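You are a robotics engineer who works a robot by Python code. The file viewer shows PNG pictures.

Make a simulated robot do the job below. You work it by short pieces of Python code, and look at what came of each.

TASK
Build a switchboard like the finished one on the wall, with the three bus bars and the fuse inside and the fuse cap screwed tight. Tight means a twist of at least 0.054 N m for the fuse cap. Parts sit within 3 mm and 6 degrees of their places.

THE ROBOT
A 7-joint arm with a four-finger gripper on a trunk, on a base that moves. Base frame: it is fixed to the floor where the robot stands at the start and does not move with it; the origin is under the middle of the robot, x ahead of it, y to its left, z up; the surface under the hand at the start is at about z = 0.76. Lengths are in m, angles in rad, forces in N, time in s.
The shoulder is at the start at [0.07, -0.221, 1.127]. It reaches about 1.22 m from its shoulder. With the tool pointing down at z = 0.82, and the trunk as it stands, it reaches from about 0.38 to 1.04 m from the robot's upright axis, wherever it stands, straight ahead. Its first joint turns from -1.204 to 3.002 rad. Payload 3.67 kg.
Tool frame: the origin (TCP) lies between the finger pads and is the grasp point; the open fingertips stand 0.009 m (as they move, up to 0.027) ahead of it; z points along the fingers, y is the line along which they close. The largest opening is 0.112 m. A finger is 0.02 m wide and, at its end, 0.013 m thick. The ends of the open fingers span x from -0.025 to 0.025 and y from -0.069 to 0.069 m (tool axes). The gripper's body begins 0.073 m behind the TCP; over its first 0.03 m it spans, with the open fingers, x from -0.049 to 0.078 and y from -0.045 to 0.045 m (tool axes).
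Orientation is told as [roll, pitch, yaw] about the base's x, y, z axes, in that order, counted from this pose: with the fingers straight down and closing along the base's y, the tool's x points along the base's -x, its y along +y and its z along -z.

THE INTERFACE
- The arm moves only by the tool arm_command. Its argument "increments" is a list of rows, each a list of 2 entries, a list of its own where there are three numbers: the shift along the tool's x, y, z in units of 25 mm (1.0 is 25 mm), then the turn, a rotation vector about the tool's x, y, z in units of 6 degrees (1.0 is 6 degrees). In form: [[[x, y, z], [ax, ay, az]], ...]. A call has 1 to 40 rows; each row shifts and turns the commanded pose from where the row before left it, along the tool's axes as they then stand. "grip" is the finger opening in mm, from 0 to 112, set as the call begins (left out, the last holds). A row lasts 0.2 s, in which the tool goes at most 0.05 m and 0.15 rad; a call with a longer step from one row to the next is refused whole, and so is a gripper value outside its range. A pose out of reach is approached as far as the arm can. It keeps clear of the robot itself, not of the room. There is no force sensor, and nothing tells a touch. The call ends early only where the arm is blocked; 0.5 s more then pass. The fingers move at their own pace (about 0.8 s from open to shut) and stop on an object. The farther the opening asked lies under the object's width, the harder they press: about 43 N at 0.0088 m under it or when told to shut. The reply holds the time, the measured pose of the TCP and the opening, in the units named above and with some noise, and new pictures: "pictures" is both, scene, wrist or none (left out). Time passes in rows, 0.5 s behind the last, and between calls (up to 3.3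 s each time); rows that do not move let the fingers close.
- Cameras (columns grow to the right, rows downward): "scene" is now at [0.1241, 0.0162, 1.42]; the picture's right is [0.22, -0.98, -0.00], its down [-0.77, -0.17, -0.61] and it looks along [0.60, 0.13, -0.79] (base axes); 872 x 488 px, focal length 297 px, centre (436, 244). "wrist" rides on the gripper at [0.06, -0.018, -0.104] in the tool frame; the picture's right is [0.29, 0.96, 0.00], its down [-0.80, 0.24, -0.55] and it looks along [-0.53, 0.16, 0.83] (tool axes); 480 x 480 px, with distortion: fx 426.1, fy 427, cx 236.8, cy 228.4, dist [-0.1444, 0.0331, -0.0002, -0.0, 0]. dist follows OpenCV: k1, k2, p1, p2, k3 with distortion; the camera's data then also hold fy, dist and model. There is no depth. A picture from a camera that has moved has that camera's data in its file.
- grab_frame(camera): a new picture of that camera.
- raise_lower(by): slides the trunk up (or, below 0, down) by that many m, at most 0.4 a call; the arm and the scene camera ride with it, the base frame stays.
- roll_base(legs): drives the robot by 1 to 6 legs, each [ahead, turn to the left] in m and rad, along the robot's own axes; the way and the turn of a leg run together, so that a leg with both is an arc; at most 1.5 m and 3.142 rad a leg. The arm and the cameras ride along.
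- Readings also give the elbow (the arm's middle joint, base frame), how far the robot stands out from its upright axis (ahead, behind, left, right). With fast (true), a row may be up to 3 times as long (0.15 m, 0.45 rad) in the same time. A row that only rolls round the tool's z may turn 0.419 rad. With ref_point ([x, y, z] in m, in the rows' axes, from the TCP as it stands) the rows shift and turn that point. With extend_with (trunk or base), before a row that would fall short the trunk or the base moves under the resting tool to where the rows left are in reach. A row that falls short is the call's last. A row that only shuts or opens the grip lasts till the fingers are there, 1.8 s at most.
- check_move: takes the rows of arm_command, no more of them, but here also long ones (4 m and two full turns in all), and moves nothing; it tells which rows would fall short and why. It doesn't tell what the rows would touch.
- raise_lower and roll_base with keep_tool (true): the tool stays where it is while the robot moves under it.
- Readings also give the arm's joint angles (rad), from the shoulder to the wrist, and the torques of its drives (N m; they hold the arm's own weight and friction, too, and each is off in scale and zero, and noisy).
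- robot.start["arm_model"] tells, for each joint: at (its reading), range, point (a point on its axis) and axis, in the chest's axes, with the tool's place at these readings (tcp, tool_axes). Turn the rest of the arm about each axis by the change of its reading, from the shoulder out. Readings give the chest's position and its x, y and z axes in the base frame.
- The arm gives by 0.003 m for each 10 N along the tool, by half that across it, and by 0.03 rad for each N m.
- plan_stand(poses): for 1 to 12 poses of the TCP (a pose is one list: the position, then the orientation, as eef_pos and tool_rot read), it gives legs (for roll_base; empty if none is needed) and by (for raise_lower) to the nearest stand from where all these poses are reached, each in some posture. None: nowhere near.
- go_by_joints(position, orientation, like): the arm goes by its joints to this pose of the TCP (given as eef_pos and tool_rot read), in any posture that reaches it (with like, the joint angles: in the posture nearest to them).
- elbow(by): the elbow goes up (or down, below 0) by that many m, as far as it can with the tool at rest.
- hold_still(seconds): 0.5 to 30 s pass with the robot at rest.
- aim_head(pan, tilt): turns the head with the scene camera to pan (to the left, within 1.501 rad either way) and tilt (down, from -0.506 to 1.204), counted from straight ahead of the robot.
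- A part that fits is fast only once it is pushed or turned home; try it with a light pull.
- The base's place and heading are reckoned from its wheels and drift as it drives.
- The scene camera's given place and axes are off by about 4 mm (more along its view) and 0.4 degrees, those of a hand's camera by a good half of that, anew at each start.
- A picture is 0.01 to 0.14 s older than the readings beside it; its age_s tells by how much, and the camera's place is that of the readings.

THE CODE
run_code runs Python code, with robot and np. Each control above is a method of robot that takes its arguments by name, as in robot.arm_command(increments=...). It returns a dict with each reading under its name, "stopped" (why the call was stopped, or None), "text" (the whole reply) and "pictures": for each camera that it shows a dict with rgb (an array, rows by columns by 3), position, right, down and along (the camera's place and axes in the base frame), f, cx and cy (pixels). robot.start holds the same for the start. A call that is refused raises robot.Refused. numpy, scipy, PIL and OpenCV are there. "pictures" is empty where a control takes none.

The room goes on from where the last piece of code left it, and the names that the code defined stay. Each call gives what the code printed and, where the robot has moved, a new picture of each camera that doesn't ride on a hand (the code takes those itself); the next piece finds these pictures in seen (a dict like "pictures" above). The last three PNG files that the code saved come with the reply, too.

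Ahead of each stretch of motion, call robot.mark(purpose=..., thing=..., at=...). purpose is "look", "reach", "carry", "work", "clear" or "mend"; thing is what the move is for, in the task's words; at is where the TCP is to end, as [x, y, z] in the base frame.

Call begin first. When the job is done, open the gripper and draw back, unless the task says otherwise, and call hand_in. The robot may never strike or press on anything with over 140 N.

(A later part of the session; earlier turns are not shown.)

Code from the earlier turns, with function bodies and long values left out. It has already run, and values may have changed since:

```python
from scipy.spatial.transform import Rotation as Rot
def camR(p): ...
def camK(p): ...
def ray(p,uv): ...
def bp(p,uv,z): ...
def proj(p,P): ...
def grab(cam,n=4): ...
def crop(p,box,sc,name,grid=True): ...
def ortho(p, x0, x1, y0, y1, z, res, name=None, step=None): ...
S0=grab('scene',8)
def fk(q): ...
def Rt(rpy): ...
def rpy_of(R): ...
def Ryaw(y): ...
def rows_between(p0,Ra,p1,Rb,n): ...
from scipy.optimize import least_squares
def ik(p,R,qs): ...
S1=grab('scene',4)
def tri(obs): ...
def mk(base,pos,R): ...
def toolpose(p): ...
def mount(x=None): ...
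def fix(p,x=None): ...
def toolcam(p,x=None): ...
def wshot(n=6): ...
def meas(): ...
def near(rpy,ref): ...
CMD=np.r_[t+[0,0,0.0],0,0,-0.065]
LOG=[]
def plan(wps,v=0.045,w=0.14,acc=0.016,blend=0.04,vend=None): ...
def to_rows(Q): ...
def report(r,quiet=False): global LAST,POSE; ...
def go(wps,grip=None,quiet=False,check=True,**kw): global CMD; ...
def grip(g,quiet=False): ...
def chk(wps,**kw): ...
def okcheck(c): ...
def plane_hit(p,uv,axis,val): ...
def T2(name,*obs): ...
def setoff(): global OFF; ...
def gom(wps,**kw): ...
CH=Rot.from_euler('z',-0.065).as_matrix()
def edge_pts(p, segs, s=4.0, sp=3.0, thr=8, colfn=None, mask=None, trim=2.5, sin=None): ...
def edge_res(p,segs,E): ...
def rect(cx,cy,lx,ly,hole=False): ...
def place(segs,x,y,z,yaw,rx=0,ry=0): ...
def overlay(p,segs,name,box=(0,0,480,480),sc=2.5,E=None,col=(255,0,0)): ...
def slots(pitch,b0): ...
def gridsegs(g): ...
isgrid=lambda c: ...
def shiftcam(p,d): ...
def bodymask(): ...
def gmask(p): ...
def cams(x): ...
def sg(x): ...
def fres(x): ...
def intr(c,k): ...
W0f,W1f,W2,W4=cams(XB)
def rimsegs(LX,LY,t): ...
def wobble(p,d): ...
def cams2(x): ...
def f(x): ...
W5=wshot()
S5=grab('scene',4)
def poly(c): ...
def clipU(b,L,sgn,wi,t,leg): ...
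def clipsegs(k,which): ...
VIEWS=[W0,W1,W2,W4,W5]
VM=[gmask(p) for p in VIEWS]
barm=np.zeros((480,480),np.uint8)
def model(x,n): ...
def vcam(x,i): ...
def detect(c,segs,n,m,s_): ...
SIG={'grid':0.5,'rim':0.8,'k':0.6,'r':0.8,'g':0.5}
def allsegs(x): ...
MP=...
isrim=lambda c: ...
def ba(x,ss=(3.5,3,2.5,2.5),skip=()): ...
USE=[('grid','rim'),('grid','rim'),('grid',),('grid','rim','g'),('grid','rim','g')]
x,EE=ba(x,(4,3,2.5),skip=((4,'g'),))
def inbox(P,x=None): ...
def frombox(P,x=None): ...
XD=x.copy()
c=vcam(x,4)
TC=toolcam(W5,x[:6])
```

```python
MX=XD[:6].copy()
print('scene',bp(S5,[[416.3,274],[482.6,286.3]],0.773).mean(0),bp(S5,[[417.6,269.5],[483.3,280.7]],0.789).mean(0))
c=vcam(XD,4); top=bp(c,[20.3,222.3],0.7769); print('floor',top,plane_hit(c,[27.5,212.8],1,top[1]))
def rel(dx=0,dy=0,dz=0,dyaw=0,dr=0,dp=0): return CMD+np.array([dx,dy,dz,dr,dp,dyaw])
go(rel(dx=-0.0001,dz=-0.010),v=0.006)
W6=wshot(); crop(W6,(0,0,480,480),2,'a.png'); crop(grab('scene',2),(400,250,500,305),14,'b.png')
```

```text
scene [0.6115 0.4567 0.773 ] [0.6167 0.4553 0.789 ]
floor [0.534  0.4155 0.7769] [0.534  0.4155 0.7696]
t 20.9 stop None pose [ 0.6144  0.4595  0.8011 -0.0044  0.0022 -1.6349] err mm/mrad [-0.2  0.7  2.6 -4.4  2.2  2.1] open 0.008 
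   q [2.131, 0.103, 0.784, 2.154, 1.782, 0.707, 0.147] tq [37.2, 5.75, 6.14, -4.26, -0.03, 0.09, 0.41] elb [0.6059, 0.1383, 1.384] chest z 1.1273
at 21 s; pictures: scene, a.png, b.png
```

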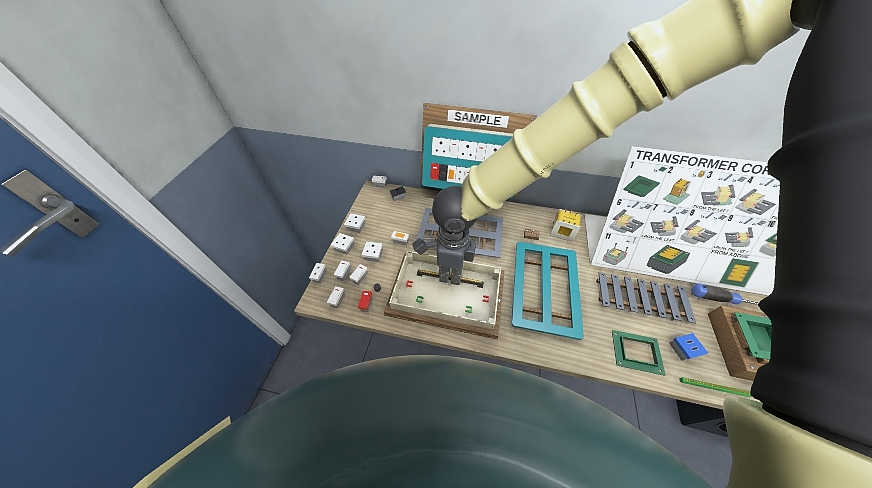

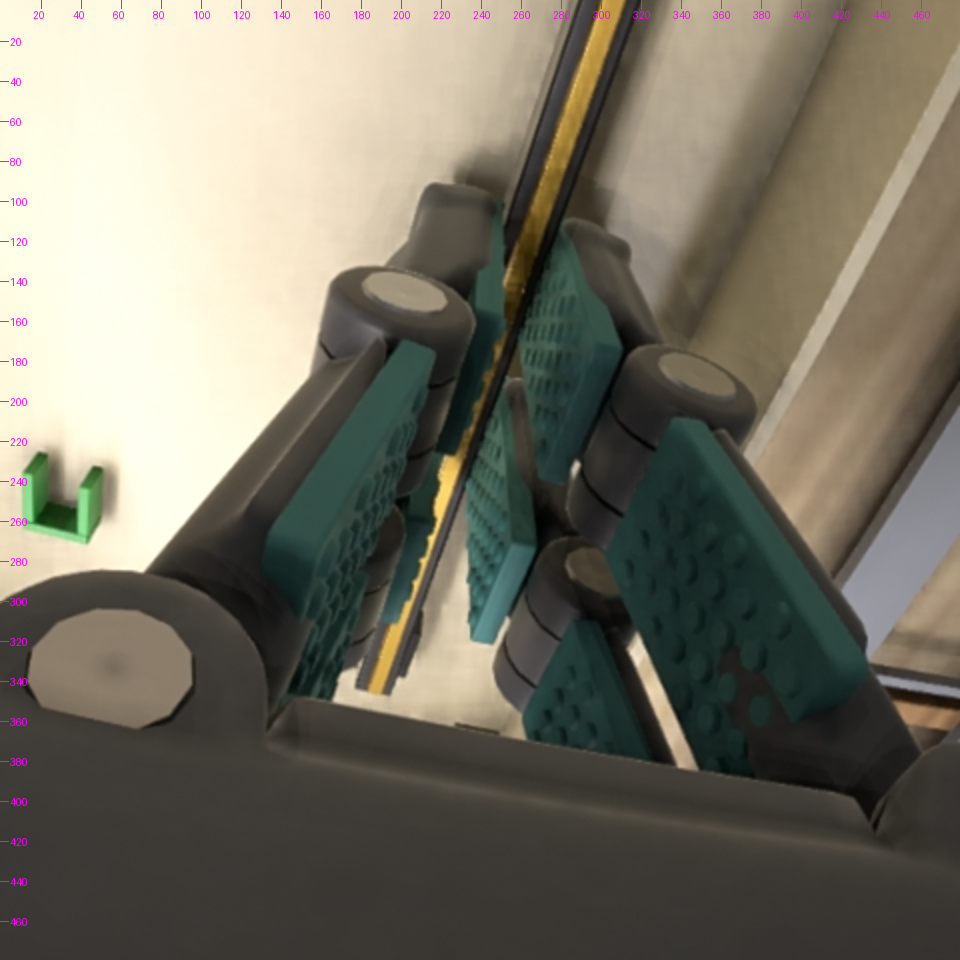

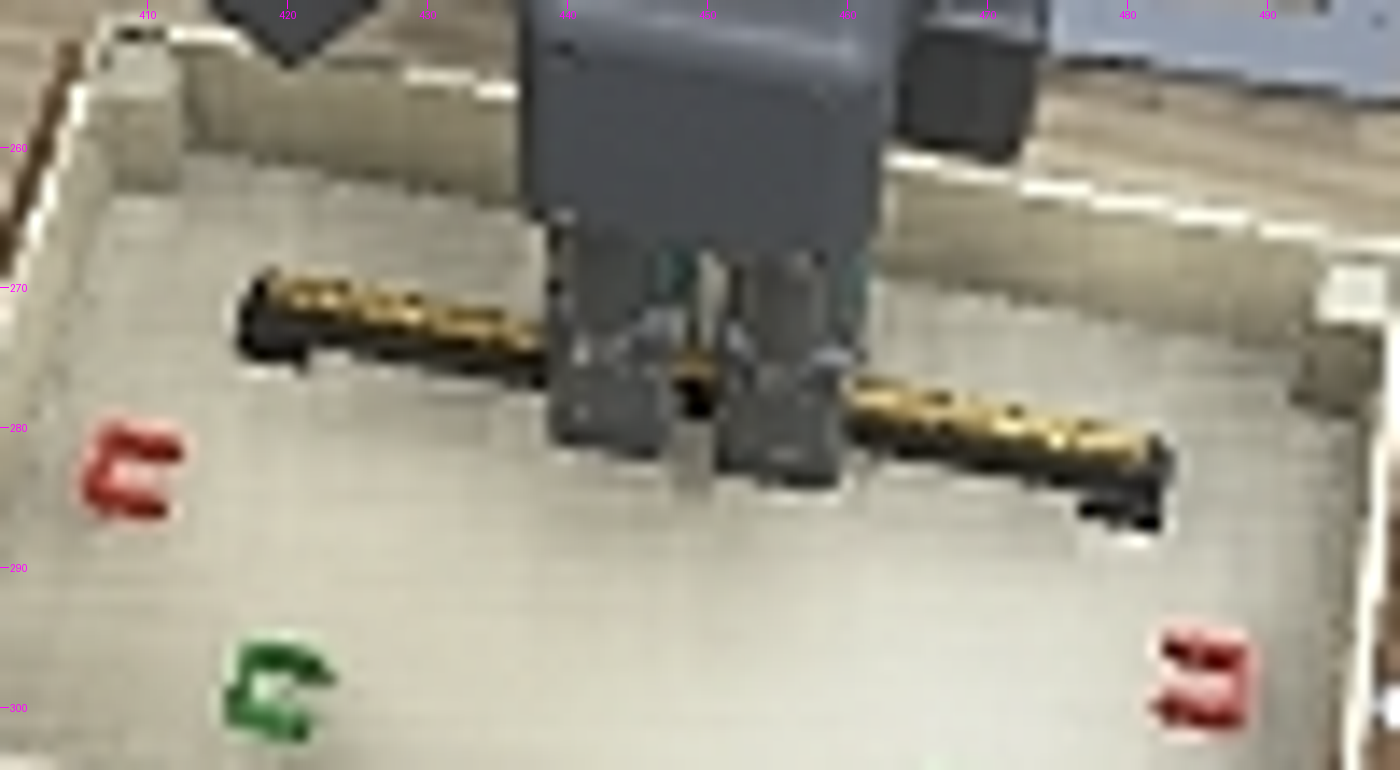

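```python
def locate(p,feats,x=None,ss=(5,3.5,2.5,2.5),mask=None,d0=None,sig=(.7,.7,.9,4,4,3),pts=(),quiet=False):
    # refine the view's pose against fixed models; feats: list of (segs, kind)
    p=fix(p); m=gmask(p) if mask is None else mask; d=np.zeros(6) if d0 is None else np.array(d0,float)
    if len(pts):
        d=least_squares(lambda d:np.r_[np.concatenate([(proj(wobble(p,d),P)-uv)/0.4 for P,uv in pts]),d/sig],d).x
    for s_ in ss:
        E=[detect(wobble(p,d),sg_,n,m,s_) for sg_,n in feats]
        def f(d):
            c=wobble(p,d); return np.r_[np.concatenate([edge_res(c,sg_,e)/SIG[n] for (sg_,n),e in zip(feats,E)]+[(proj(c,P)-uv)/0.4 for P,uv in pts]),d/sig]
        o=least_squares(f,d,loss='soft_l1'); d=o.x
    c=wobble(p,d); c['E']=E; c['d']=d
    if not quiet: print('wobble',d.round(1),[(n,len(e),round(float(np.median(abs(edge_res(c,sg_,e)))),2) if len(e) else 0) for (sg_,n),e in zip(feats,E)],'tcp',c['t'],rpy_of(c['R']))
    return c
FE=[(model(XD,n),n) for n in('grid','rim','g')]
c5=locate(W5,FE,d0=XD[-6:],ss=(2,2),mask=gmask(W5)|(barm>0))
gs=model(XD,'g')
c6=locate(W6,FE,pts=[(gs[15,0],(10.5,264.3)),(gs[8,0],(43.2,271.5))],ss=(4,3,2,2),mask=gmask(W6)|(barm>0))
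overlay(c6,allsegs(XD),'a.png'); crop(W6,(150,280,260,370),11,'b.png')
```

```text
wobble [ 0.   0.5  0.9  1.4 -3.   1.8] [('grid', 91, 0.08), ('rim', 141, 0.1), ('g', 77, 0.12)] tcp [0.6146 0.4597 0.8099] [-0.0016  0.0056 -1.6332]
wobble [-2.2  0.5 -0.1  2.3 -5.6  5.2] [('grid', 78, 0.12), ('rim', 139, 0.12), ('g', 78, 0.08)] tcp [0.6134 0.4605 0.801 ] [ 0.001   0.0048 -1.6297]
at 21 s; pictures: a.png, b.png
```

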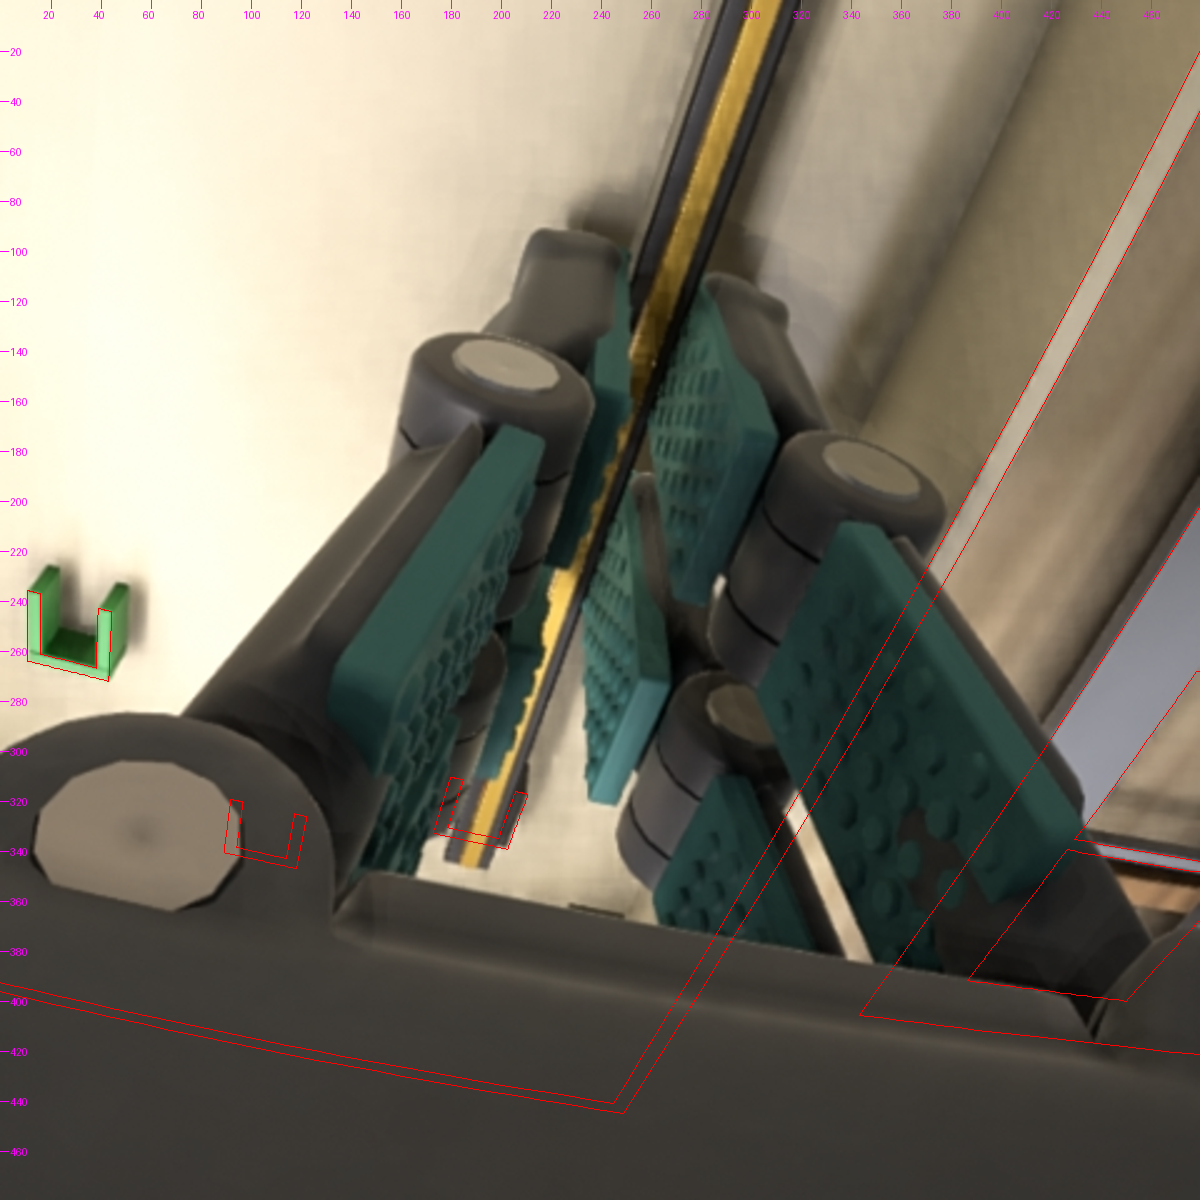

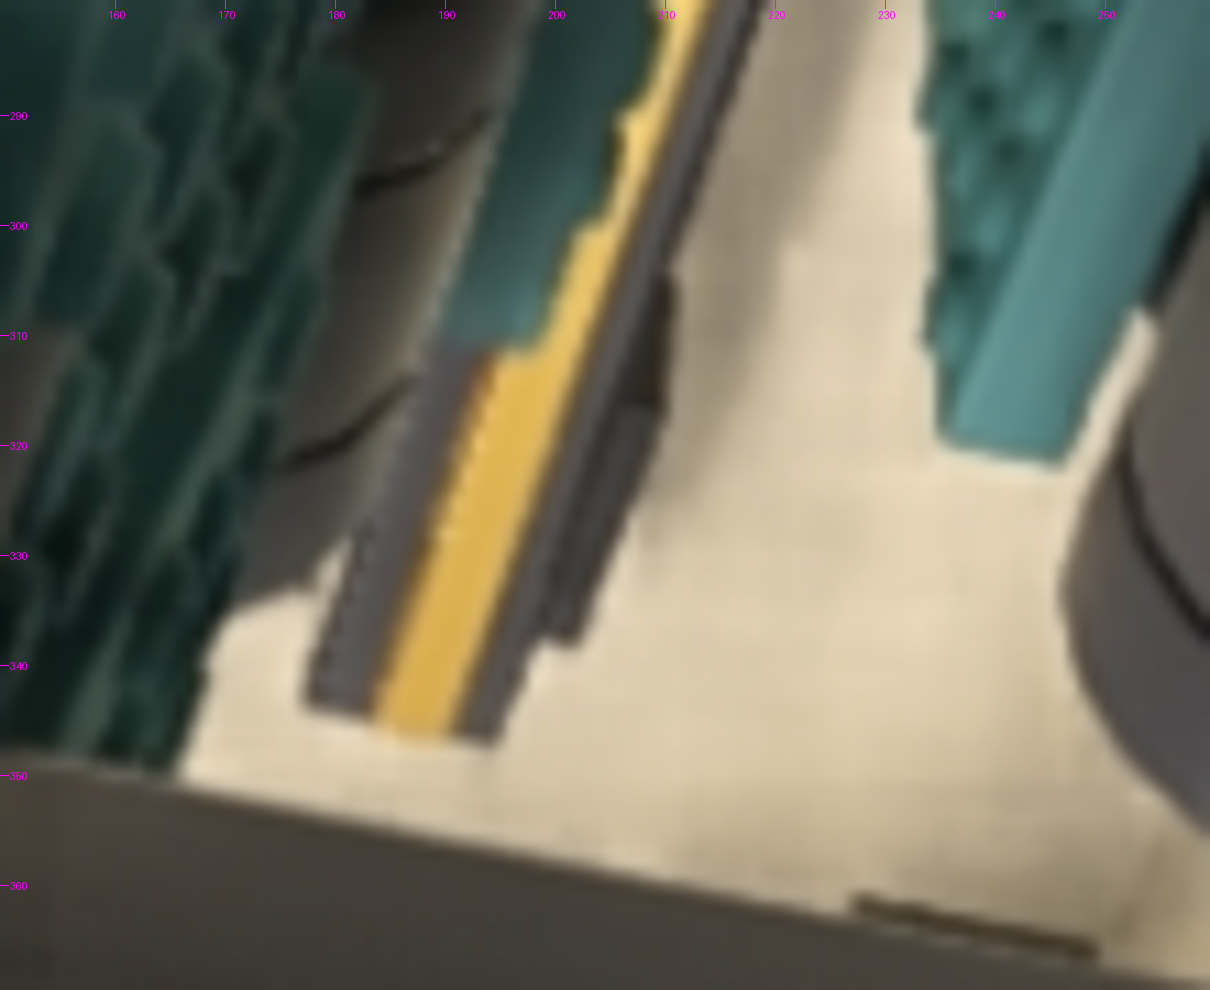

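```python
robot.mark(purpose='work',thing='black bus bar',at=[0.614,0.46,0.796])
go(rel(dz=-0.010),v=0.006)
W7=wshot()
c7=locate(W7,FE,d0=c6['d']*0.3,ss=(6,4,3,2,2),mask=gmask(W7)|(barm>0))
overlay(c7,allsegs(XD),'a.png'); crop(W7,(150,280,260,370),11,'b.png')
```

```text
t 21.8 stop None pose [ 0.6154  0.4606  0.7975 -0.0028  0.0063 -1.6346] err mm/mrad [ 0.8  1.8  9.  -2.8  6.3  2.4] open 0.008 
   q [2.135, 0.094, 0.775, 2.15, 1.784, 0.691, 0.147] tq [29.49, 2.65, 2.16, -3.14, -0.22, -0.51, 0.38] elb [0.6067, 0.1406, 1.3833] chest z 1.1266
wobble [-2.9 -0.   1.   1.6 -5.8  4.6] [('grid', 72, 0.15), ('rim', 144, 0.13), ('g', 79, 0.16)] tcp [0.6138 0.4609 0.7985] [ 0.0029  0.0083 -1.63  ]
at 22 s; pictures: scene, a.png, b.png
```

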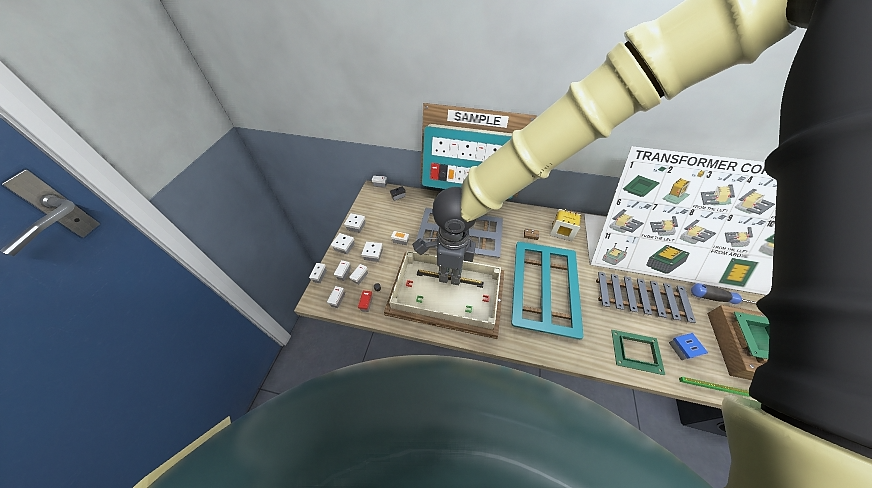

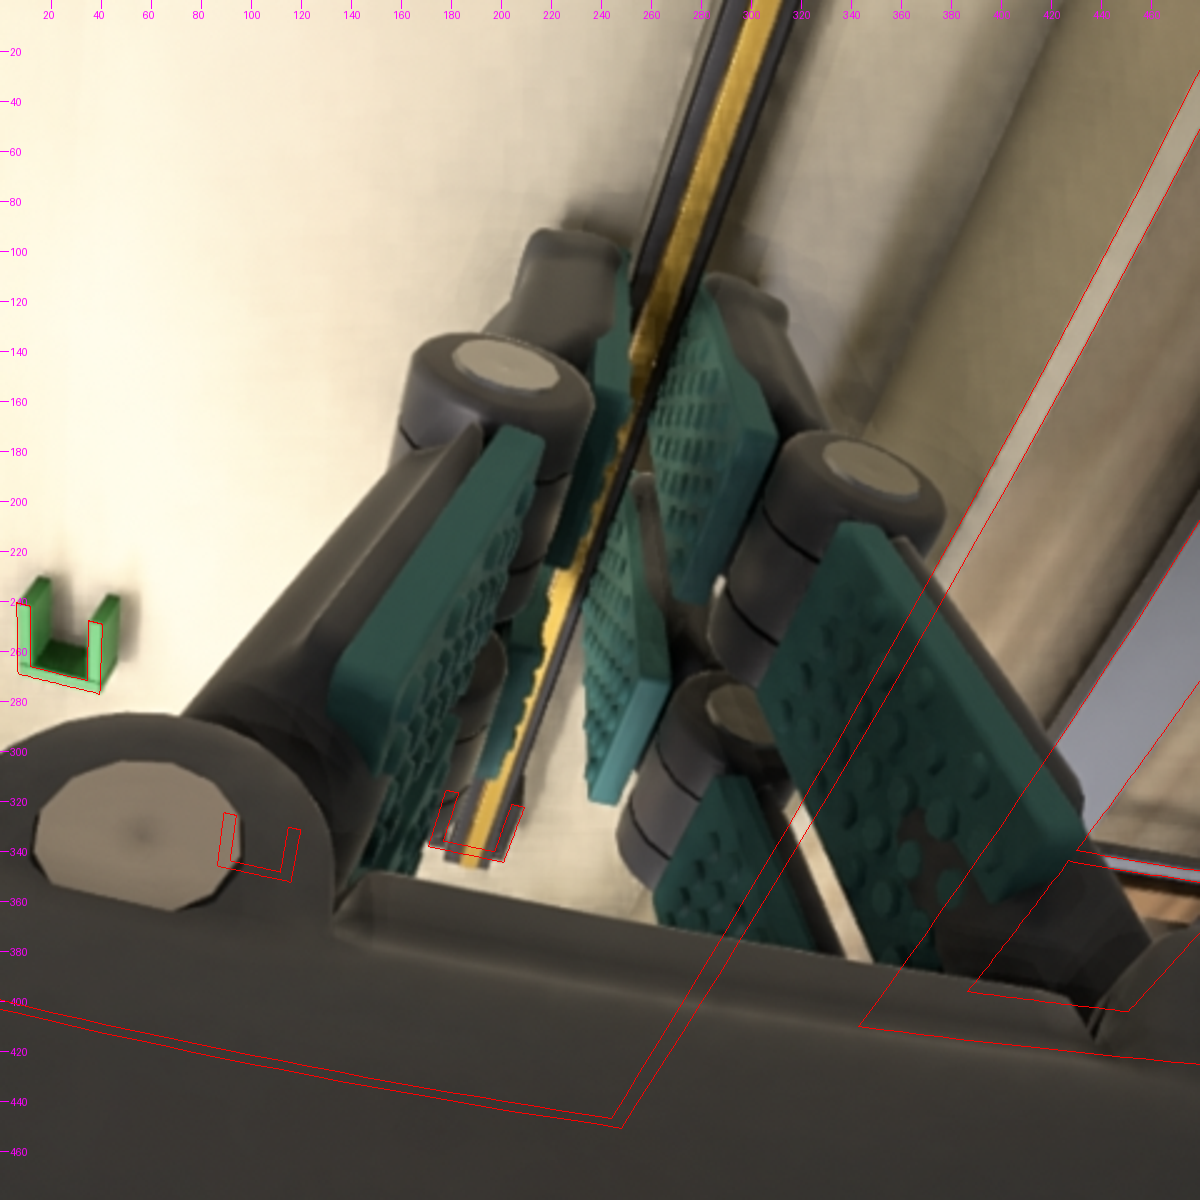

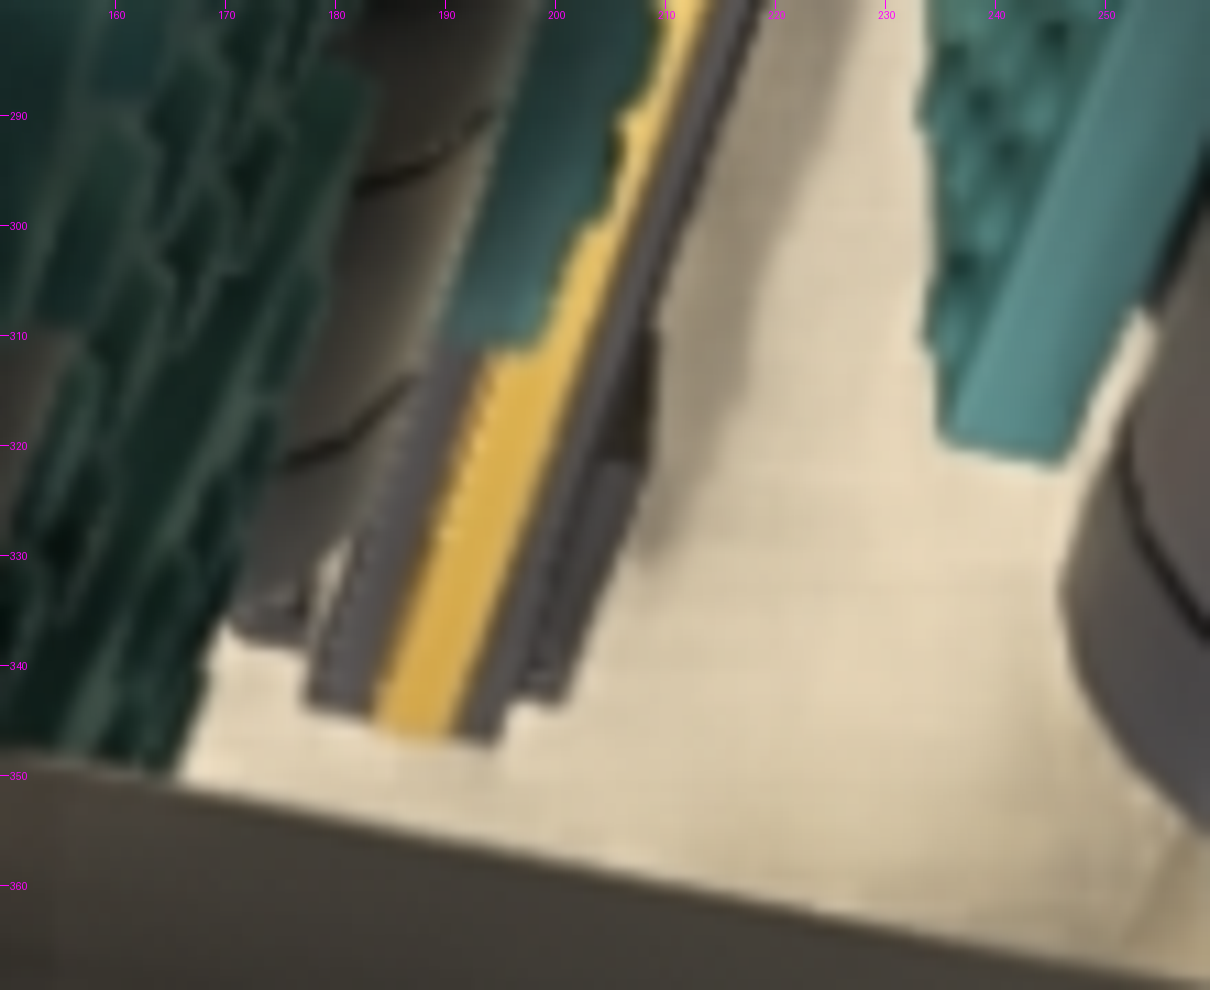

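```python
def force(r,ref):
    # rough force on the tool from the change of the drive torques
    q=np.array(r['joint angles']); t,M,pts,axs=fk(q)
    J=np.array([np.r_[np.cross(a,t-p),a] for p,a in zip(pts,axs)])
    d=np.array(r['joint torques'])-np.array(ref)
    Wt=np.diag(1/np.array([.8,.8,.6,.5,.15,.15,.1]))
    A_=np.r_[Wt@J,np.c_[np.zeros((3,3)),np.eye(3)/0.5]]
    w=np.linalg.lstsq(A_,np.r_[-Wt@d,0,0,0],rcond=None)[0]
    return np.r_[CH@w[:3],CH@w[3:]].round(2)
ref=LOG[-3][3]; print(force(LAST,ref))
r=go(rel(dz=-0.007),v=0.006); print(force(r,ref))
W8=wshot()
c8=locate(W8,FE,d0=c7['d'],ss=(6,4,3,2,2),mask=gmask(W8)|(barm>0))
crop(W8,(150,280,260,370),11,'b.png')
```

```text
[-0.73 -1.93 19.21 -0.1  -0.07 -0.05]
t 22.4 stop None pose [ 0.6154  0.4606  0.7975 -0.0023  0.0065 -1.6348] err mm/mrad [ 0.8  1.8 16.  -2.3  6.5  2.2] open 0.008 
   q [2.133, 0.094, 0.775, 2.149, 1.784, 0.691, 0.145] tq [19.9, -1.82, -2.8, -2.48, -0.38, -0.61, 0.33] elb [0.6097, 0.1438, 1.3821] chest z 1.1276
[-2.17 -5.23 41.14  0.43 -0.17 -0.1 ]
wobble [-3.  -0.1  1.   1.8 -5.8  4.7] [('grid', 73, 0.16), ('rim', 144, 0.13), ('g', 79, 0.12)] tcp [0.6138 0.4609 0.7985] [ 0.0034  0.0086 -1.6301]
at 22 s; pictures: scene, b.png
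```

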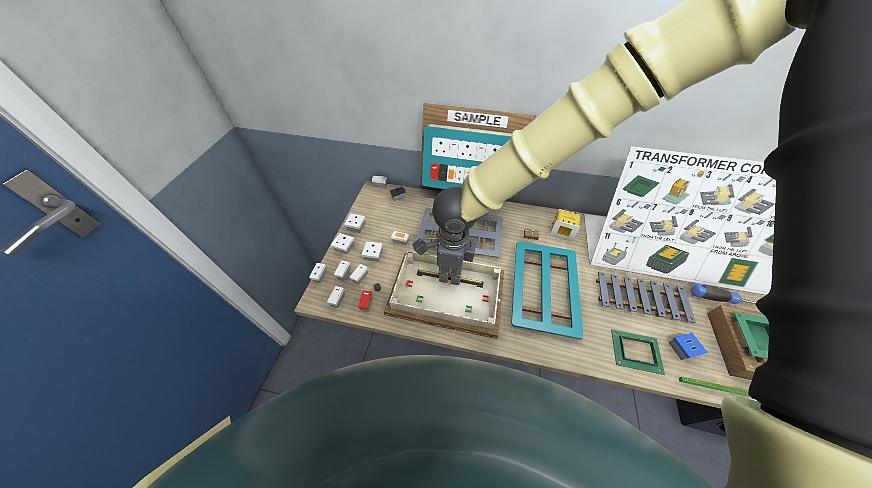

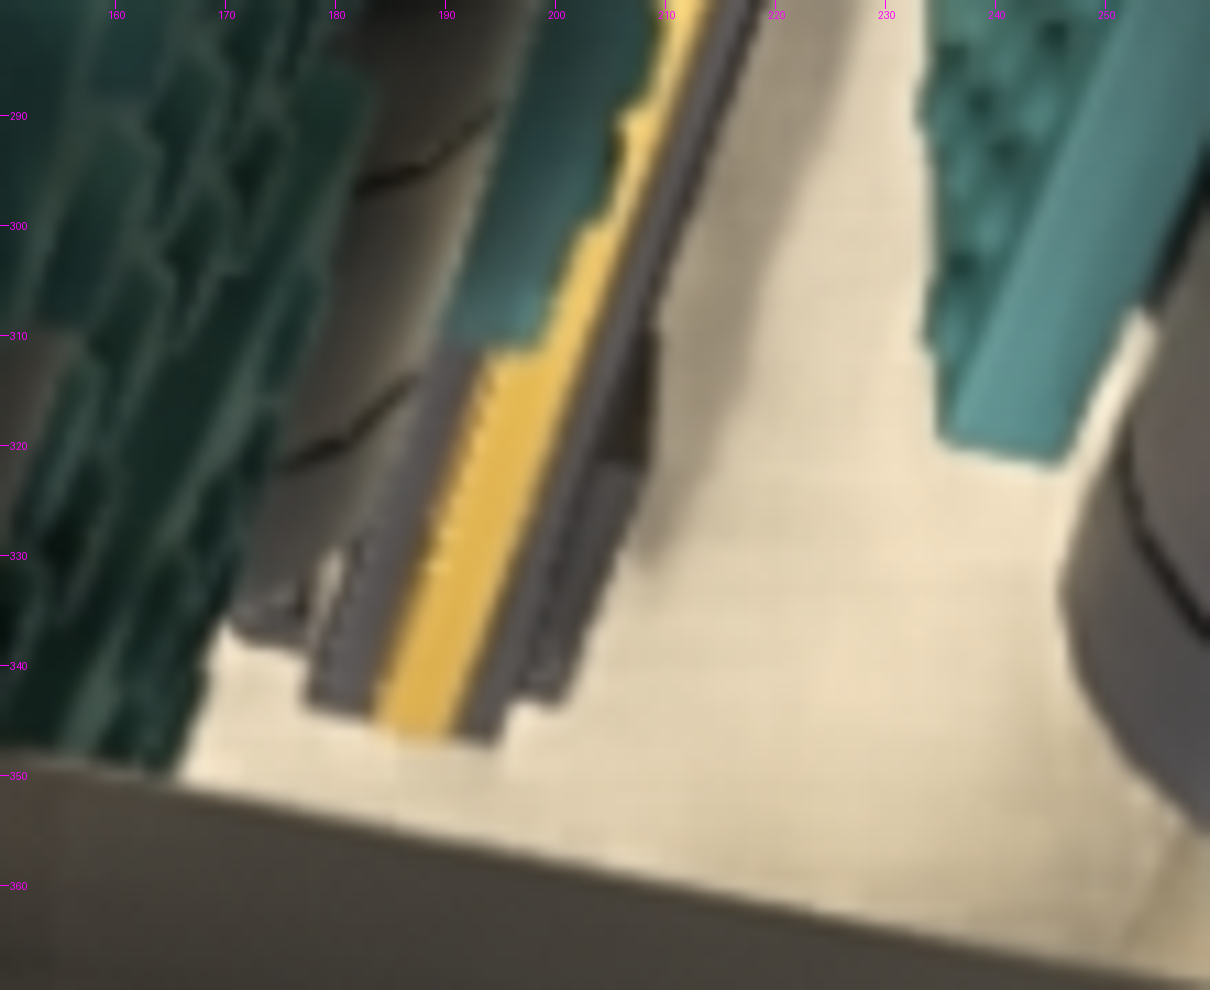

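```python
r=go(rel(dz=0.0185),v=0.012); print(force(r,ref))
W9=wshot(4)
c9=locate(W9,FE,d0=c7['d'],ss=(6,4,3,2,2),mask=gmask(W9)|(barm>0))
```

```text
t 23.4 stop None pose [ 0.6149  0.4608  0.7991 -0.0016  0.0036 -1.6329] err mm/mrad [ 0.3  2.  -0.9 -1.6  3.6  4.1] open 0.008 
   q [2.14, 0.098, 0.778, 2.154, 1.787, 0.698, 0.143] tq [38.62, 7.68, 6.7, -4.74, -0.08, 0.23, 0.41] elb [0.6049, 0.1373, 1.3825] chest z 1.1261
[-1.03  1.92 -2.62 -0.19 -0.23 -0.02]
wobble [ -7.8  -2.    0.6   8.4 -25.8   7.9] [('grid', 76, 0.39), ('rim', 141, 0.17), ('g', 79, 0.23)] tcp [0.6128 0.4606 0.7998] [ 0.0236  0.0135 -1.6249]
at 23 s; pictures: scene
```

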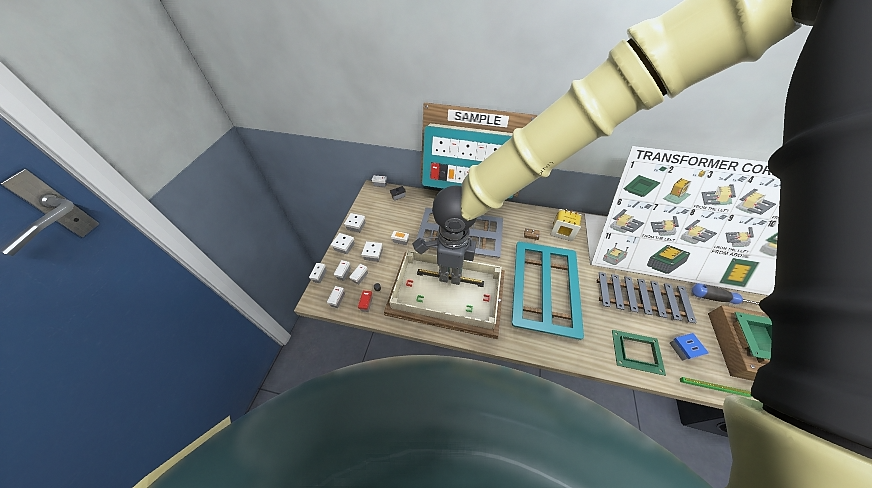

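```python
S9=grab('scene',2)
a=crop(S9,(380,240,510,345),8,'a.png'); crop(S5,(380,240,510,345),8,'b.png')
overlay(fix(W9),allsegs(XD),'c.png')
```

```text
at 23 s; pictures: a.png, b.png, c.png
```

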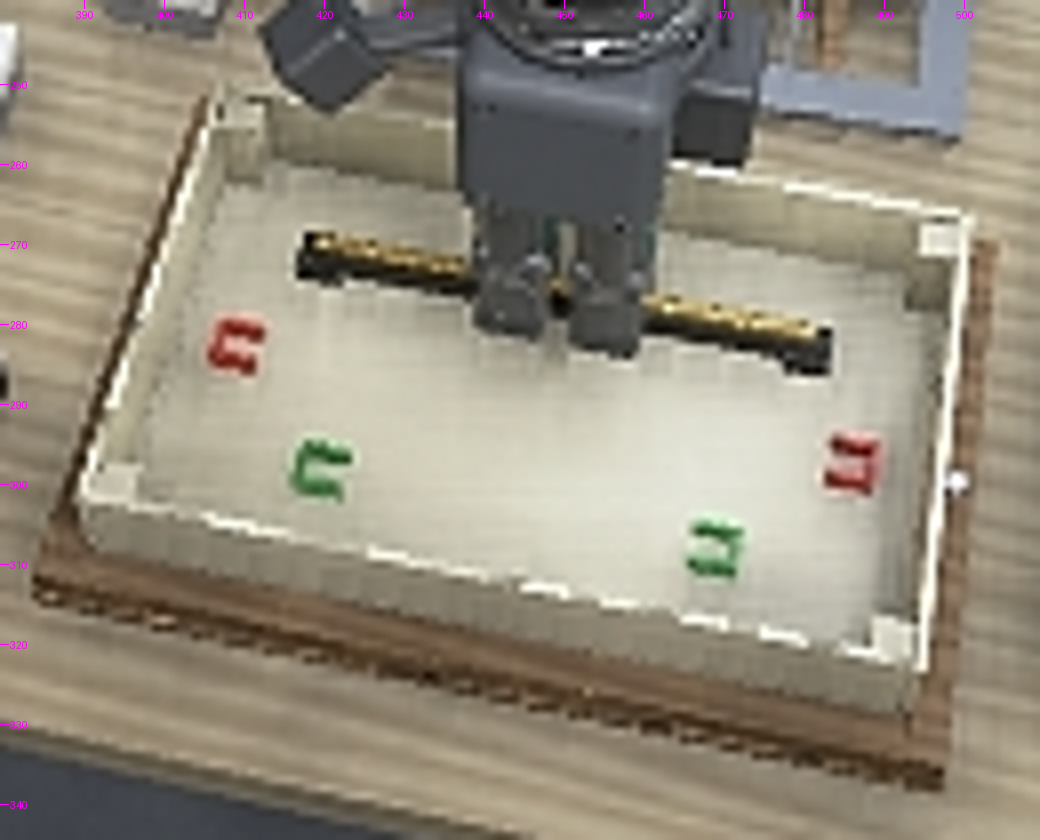

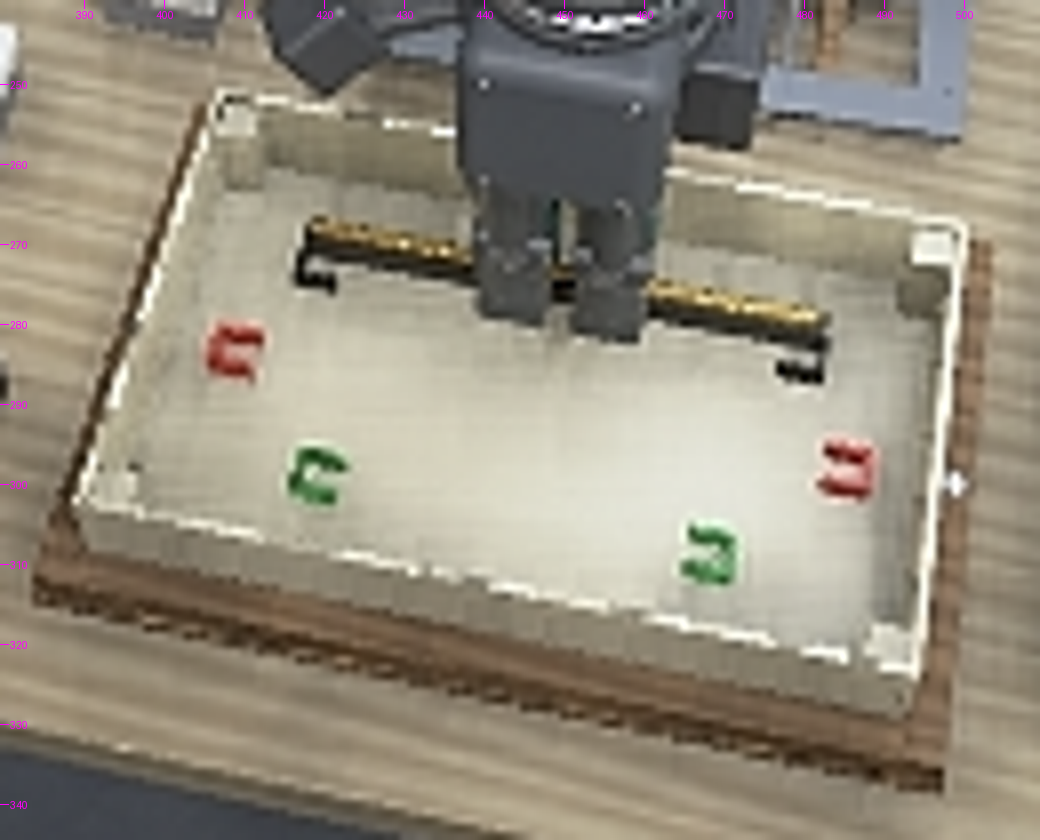

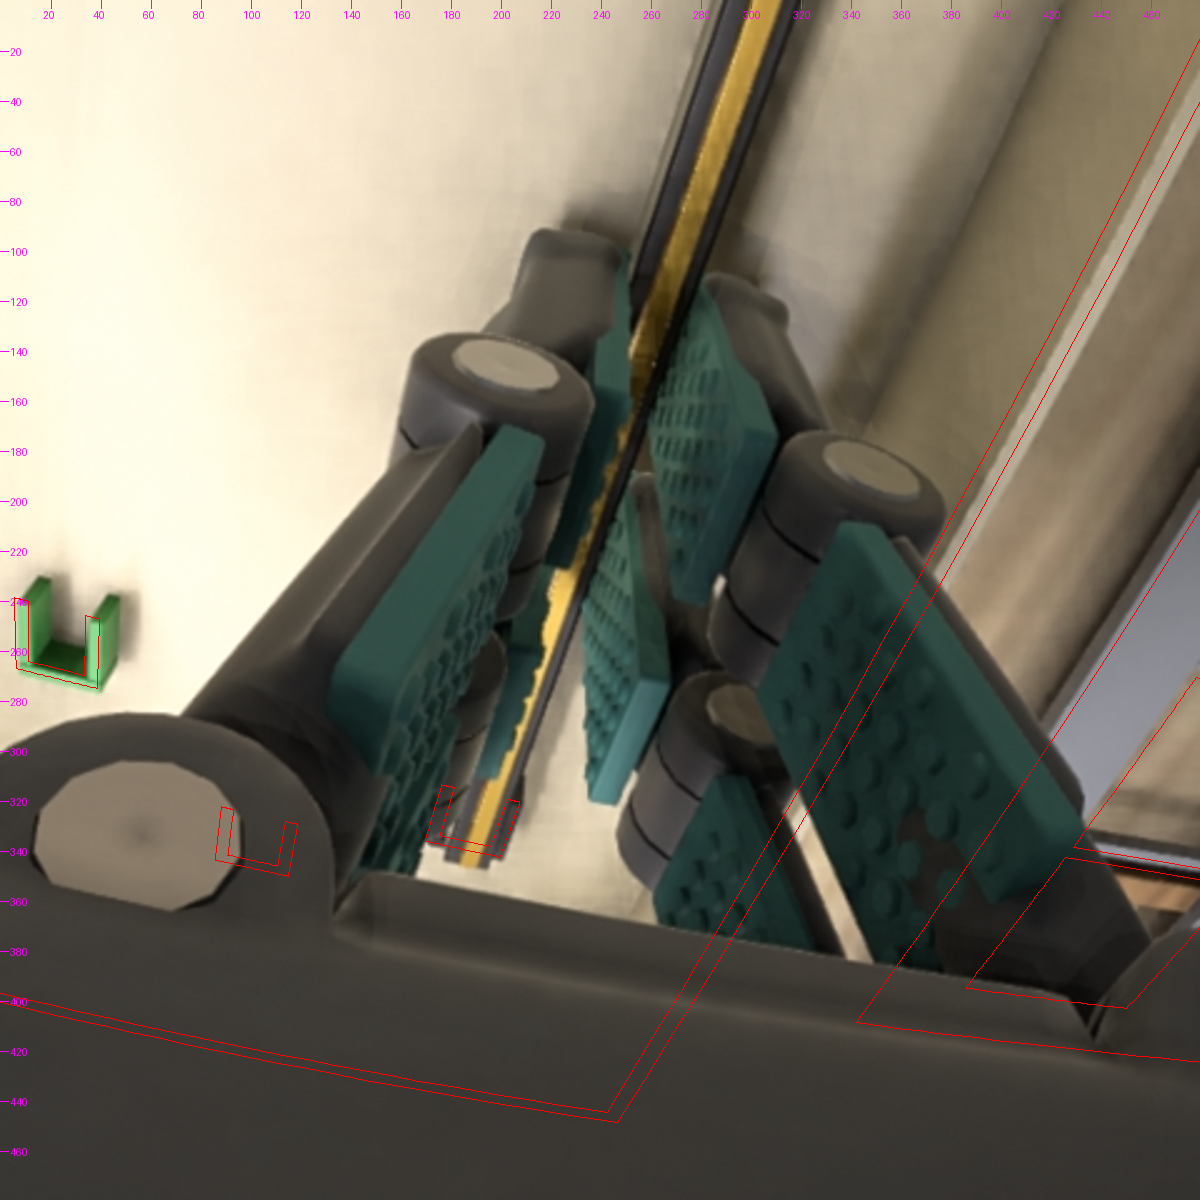

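```python
T2('jig top',(S0,[548.5,256.5]),(S1,[734,311]))
print(bp(S0,[[583.5,293.5],[665,302.5]],0.771),bp(S0,[[489.5,308],[545,321.5]],0.771))
robot.mark(purpose='clear',thing='black bus bar',at=[0.614,0.46,0.87])
go(rel(dz=-0.003),v=0.012,quiet=True)
grip(26,True)
OFF=np.array([0.0,0.001,0.0012,0,0,0.001])
wp=[[0.614,0.46,0.90,0,0,-1.636],[0.62,0.15,0.90,0,0,-1.58],[0.552,-0.335,0.90,0,0,-1.48],[0.551,-0.35,0.865,0,0,-1.474]]
Q=chk(wp,blend=[0.06,0.15,0.04])
```

```text
jig top [ 0.5967 -0.1618  0.8251] [array([ 0.2, -0.4]), array([-0.2,  0.5])]
[[ 0.543  -0.2601  0.771 ]
 [ 0.5602 -0.4488  0.771 ]] [[ 0.4546 -0.0399  0.771 ]
 [ 0.4487 -0.1681  0.771 ]]
25 {'stopped': None, 'text': 'every row is in reach', 'every row is in reach': '', 'pictures': {}}
at 25 s; pictures: scene
```

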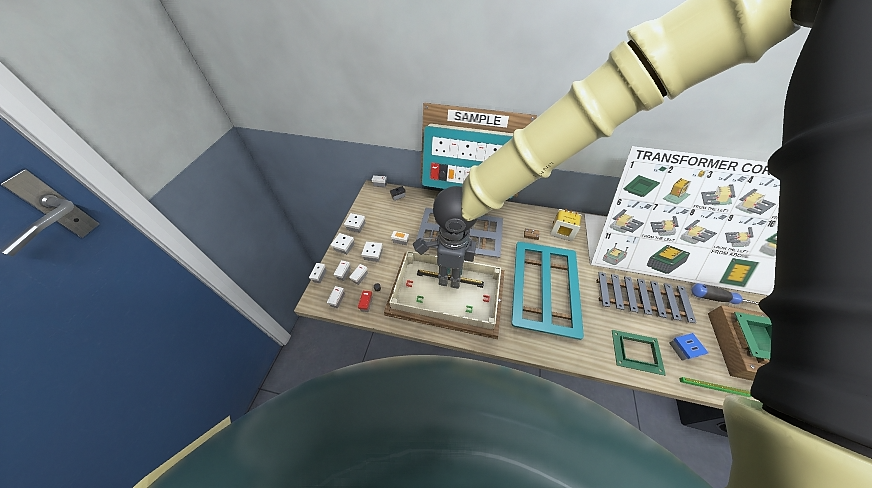

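```python
robot.mark(purpose='reach',thing='red bus bar',at=[0.553,-0.37,0.79])
gom([[0.614,0.46,0.90,0,0,-1.636],[0.62,0.15,0.90,0,0,-1.58],[0.546,-0.295,0.89,0,0,-1.478]],blend=[0.06,0.15],grip=30)
Wa=wshot(); crop(Wa,(0,0,480,480),2.5,'a.png'); ortho(Wa,0.44,0.66,-0.5,-0.22,0.772,0.0002,'b.png')
```

```text
t 31.3 stop None pose [ 0.5468 -0.295   0.8913  0.0034  0.0021 -1.475 ] err mm/mrad [0.8 1.  2.5 3.4 2.1 4. ] open 0.0299 
   q [2.508, 1.847, 0.803, 1.951, 1.412, 1.789, -1.55] tq [10.47, -34.9, 13.28, 2.12, -0.12, 0.06, 0.4] elb [0.0755, -0.3084, 1.0198] chest z 1.126
at 31 s; pictures: scene, a.png, b.png
```

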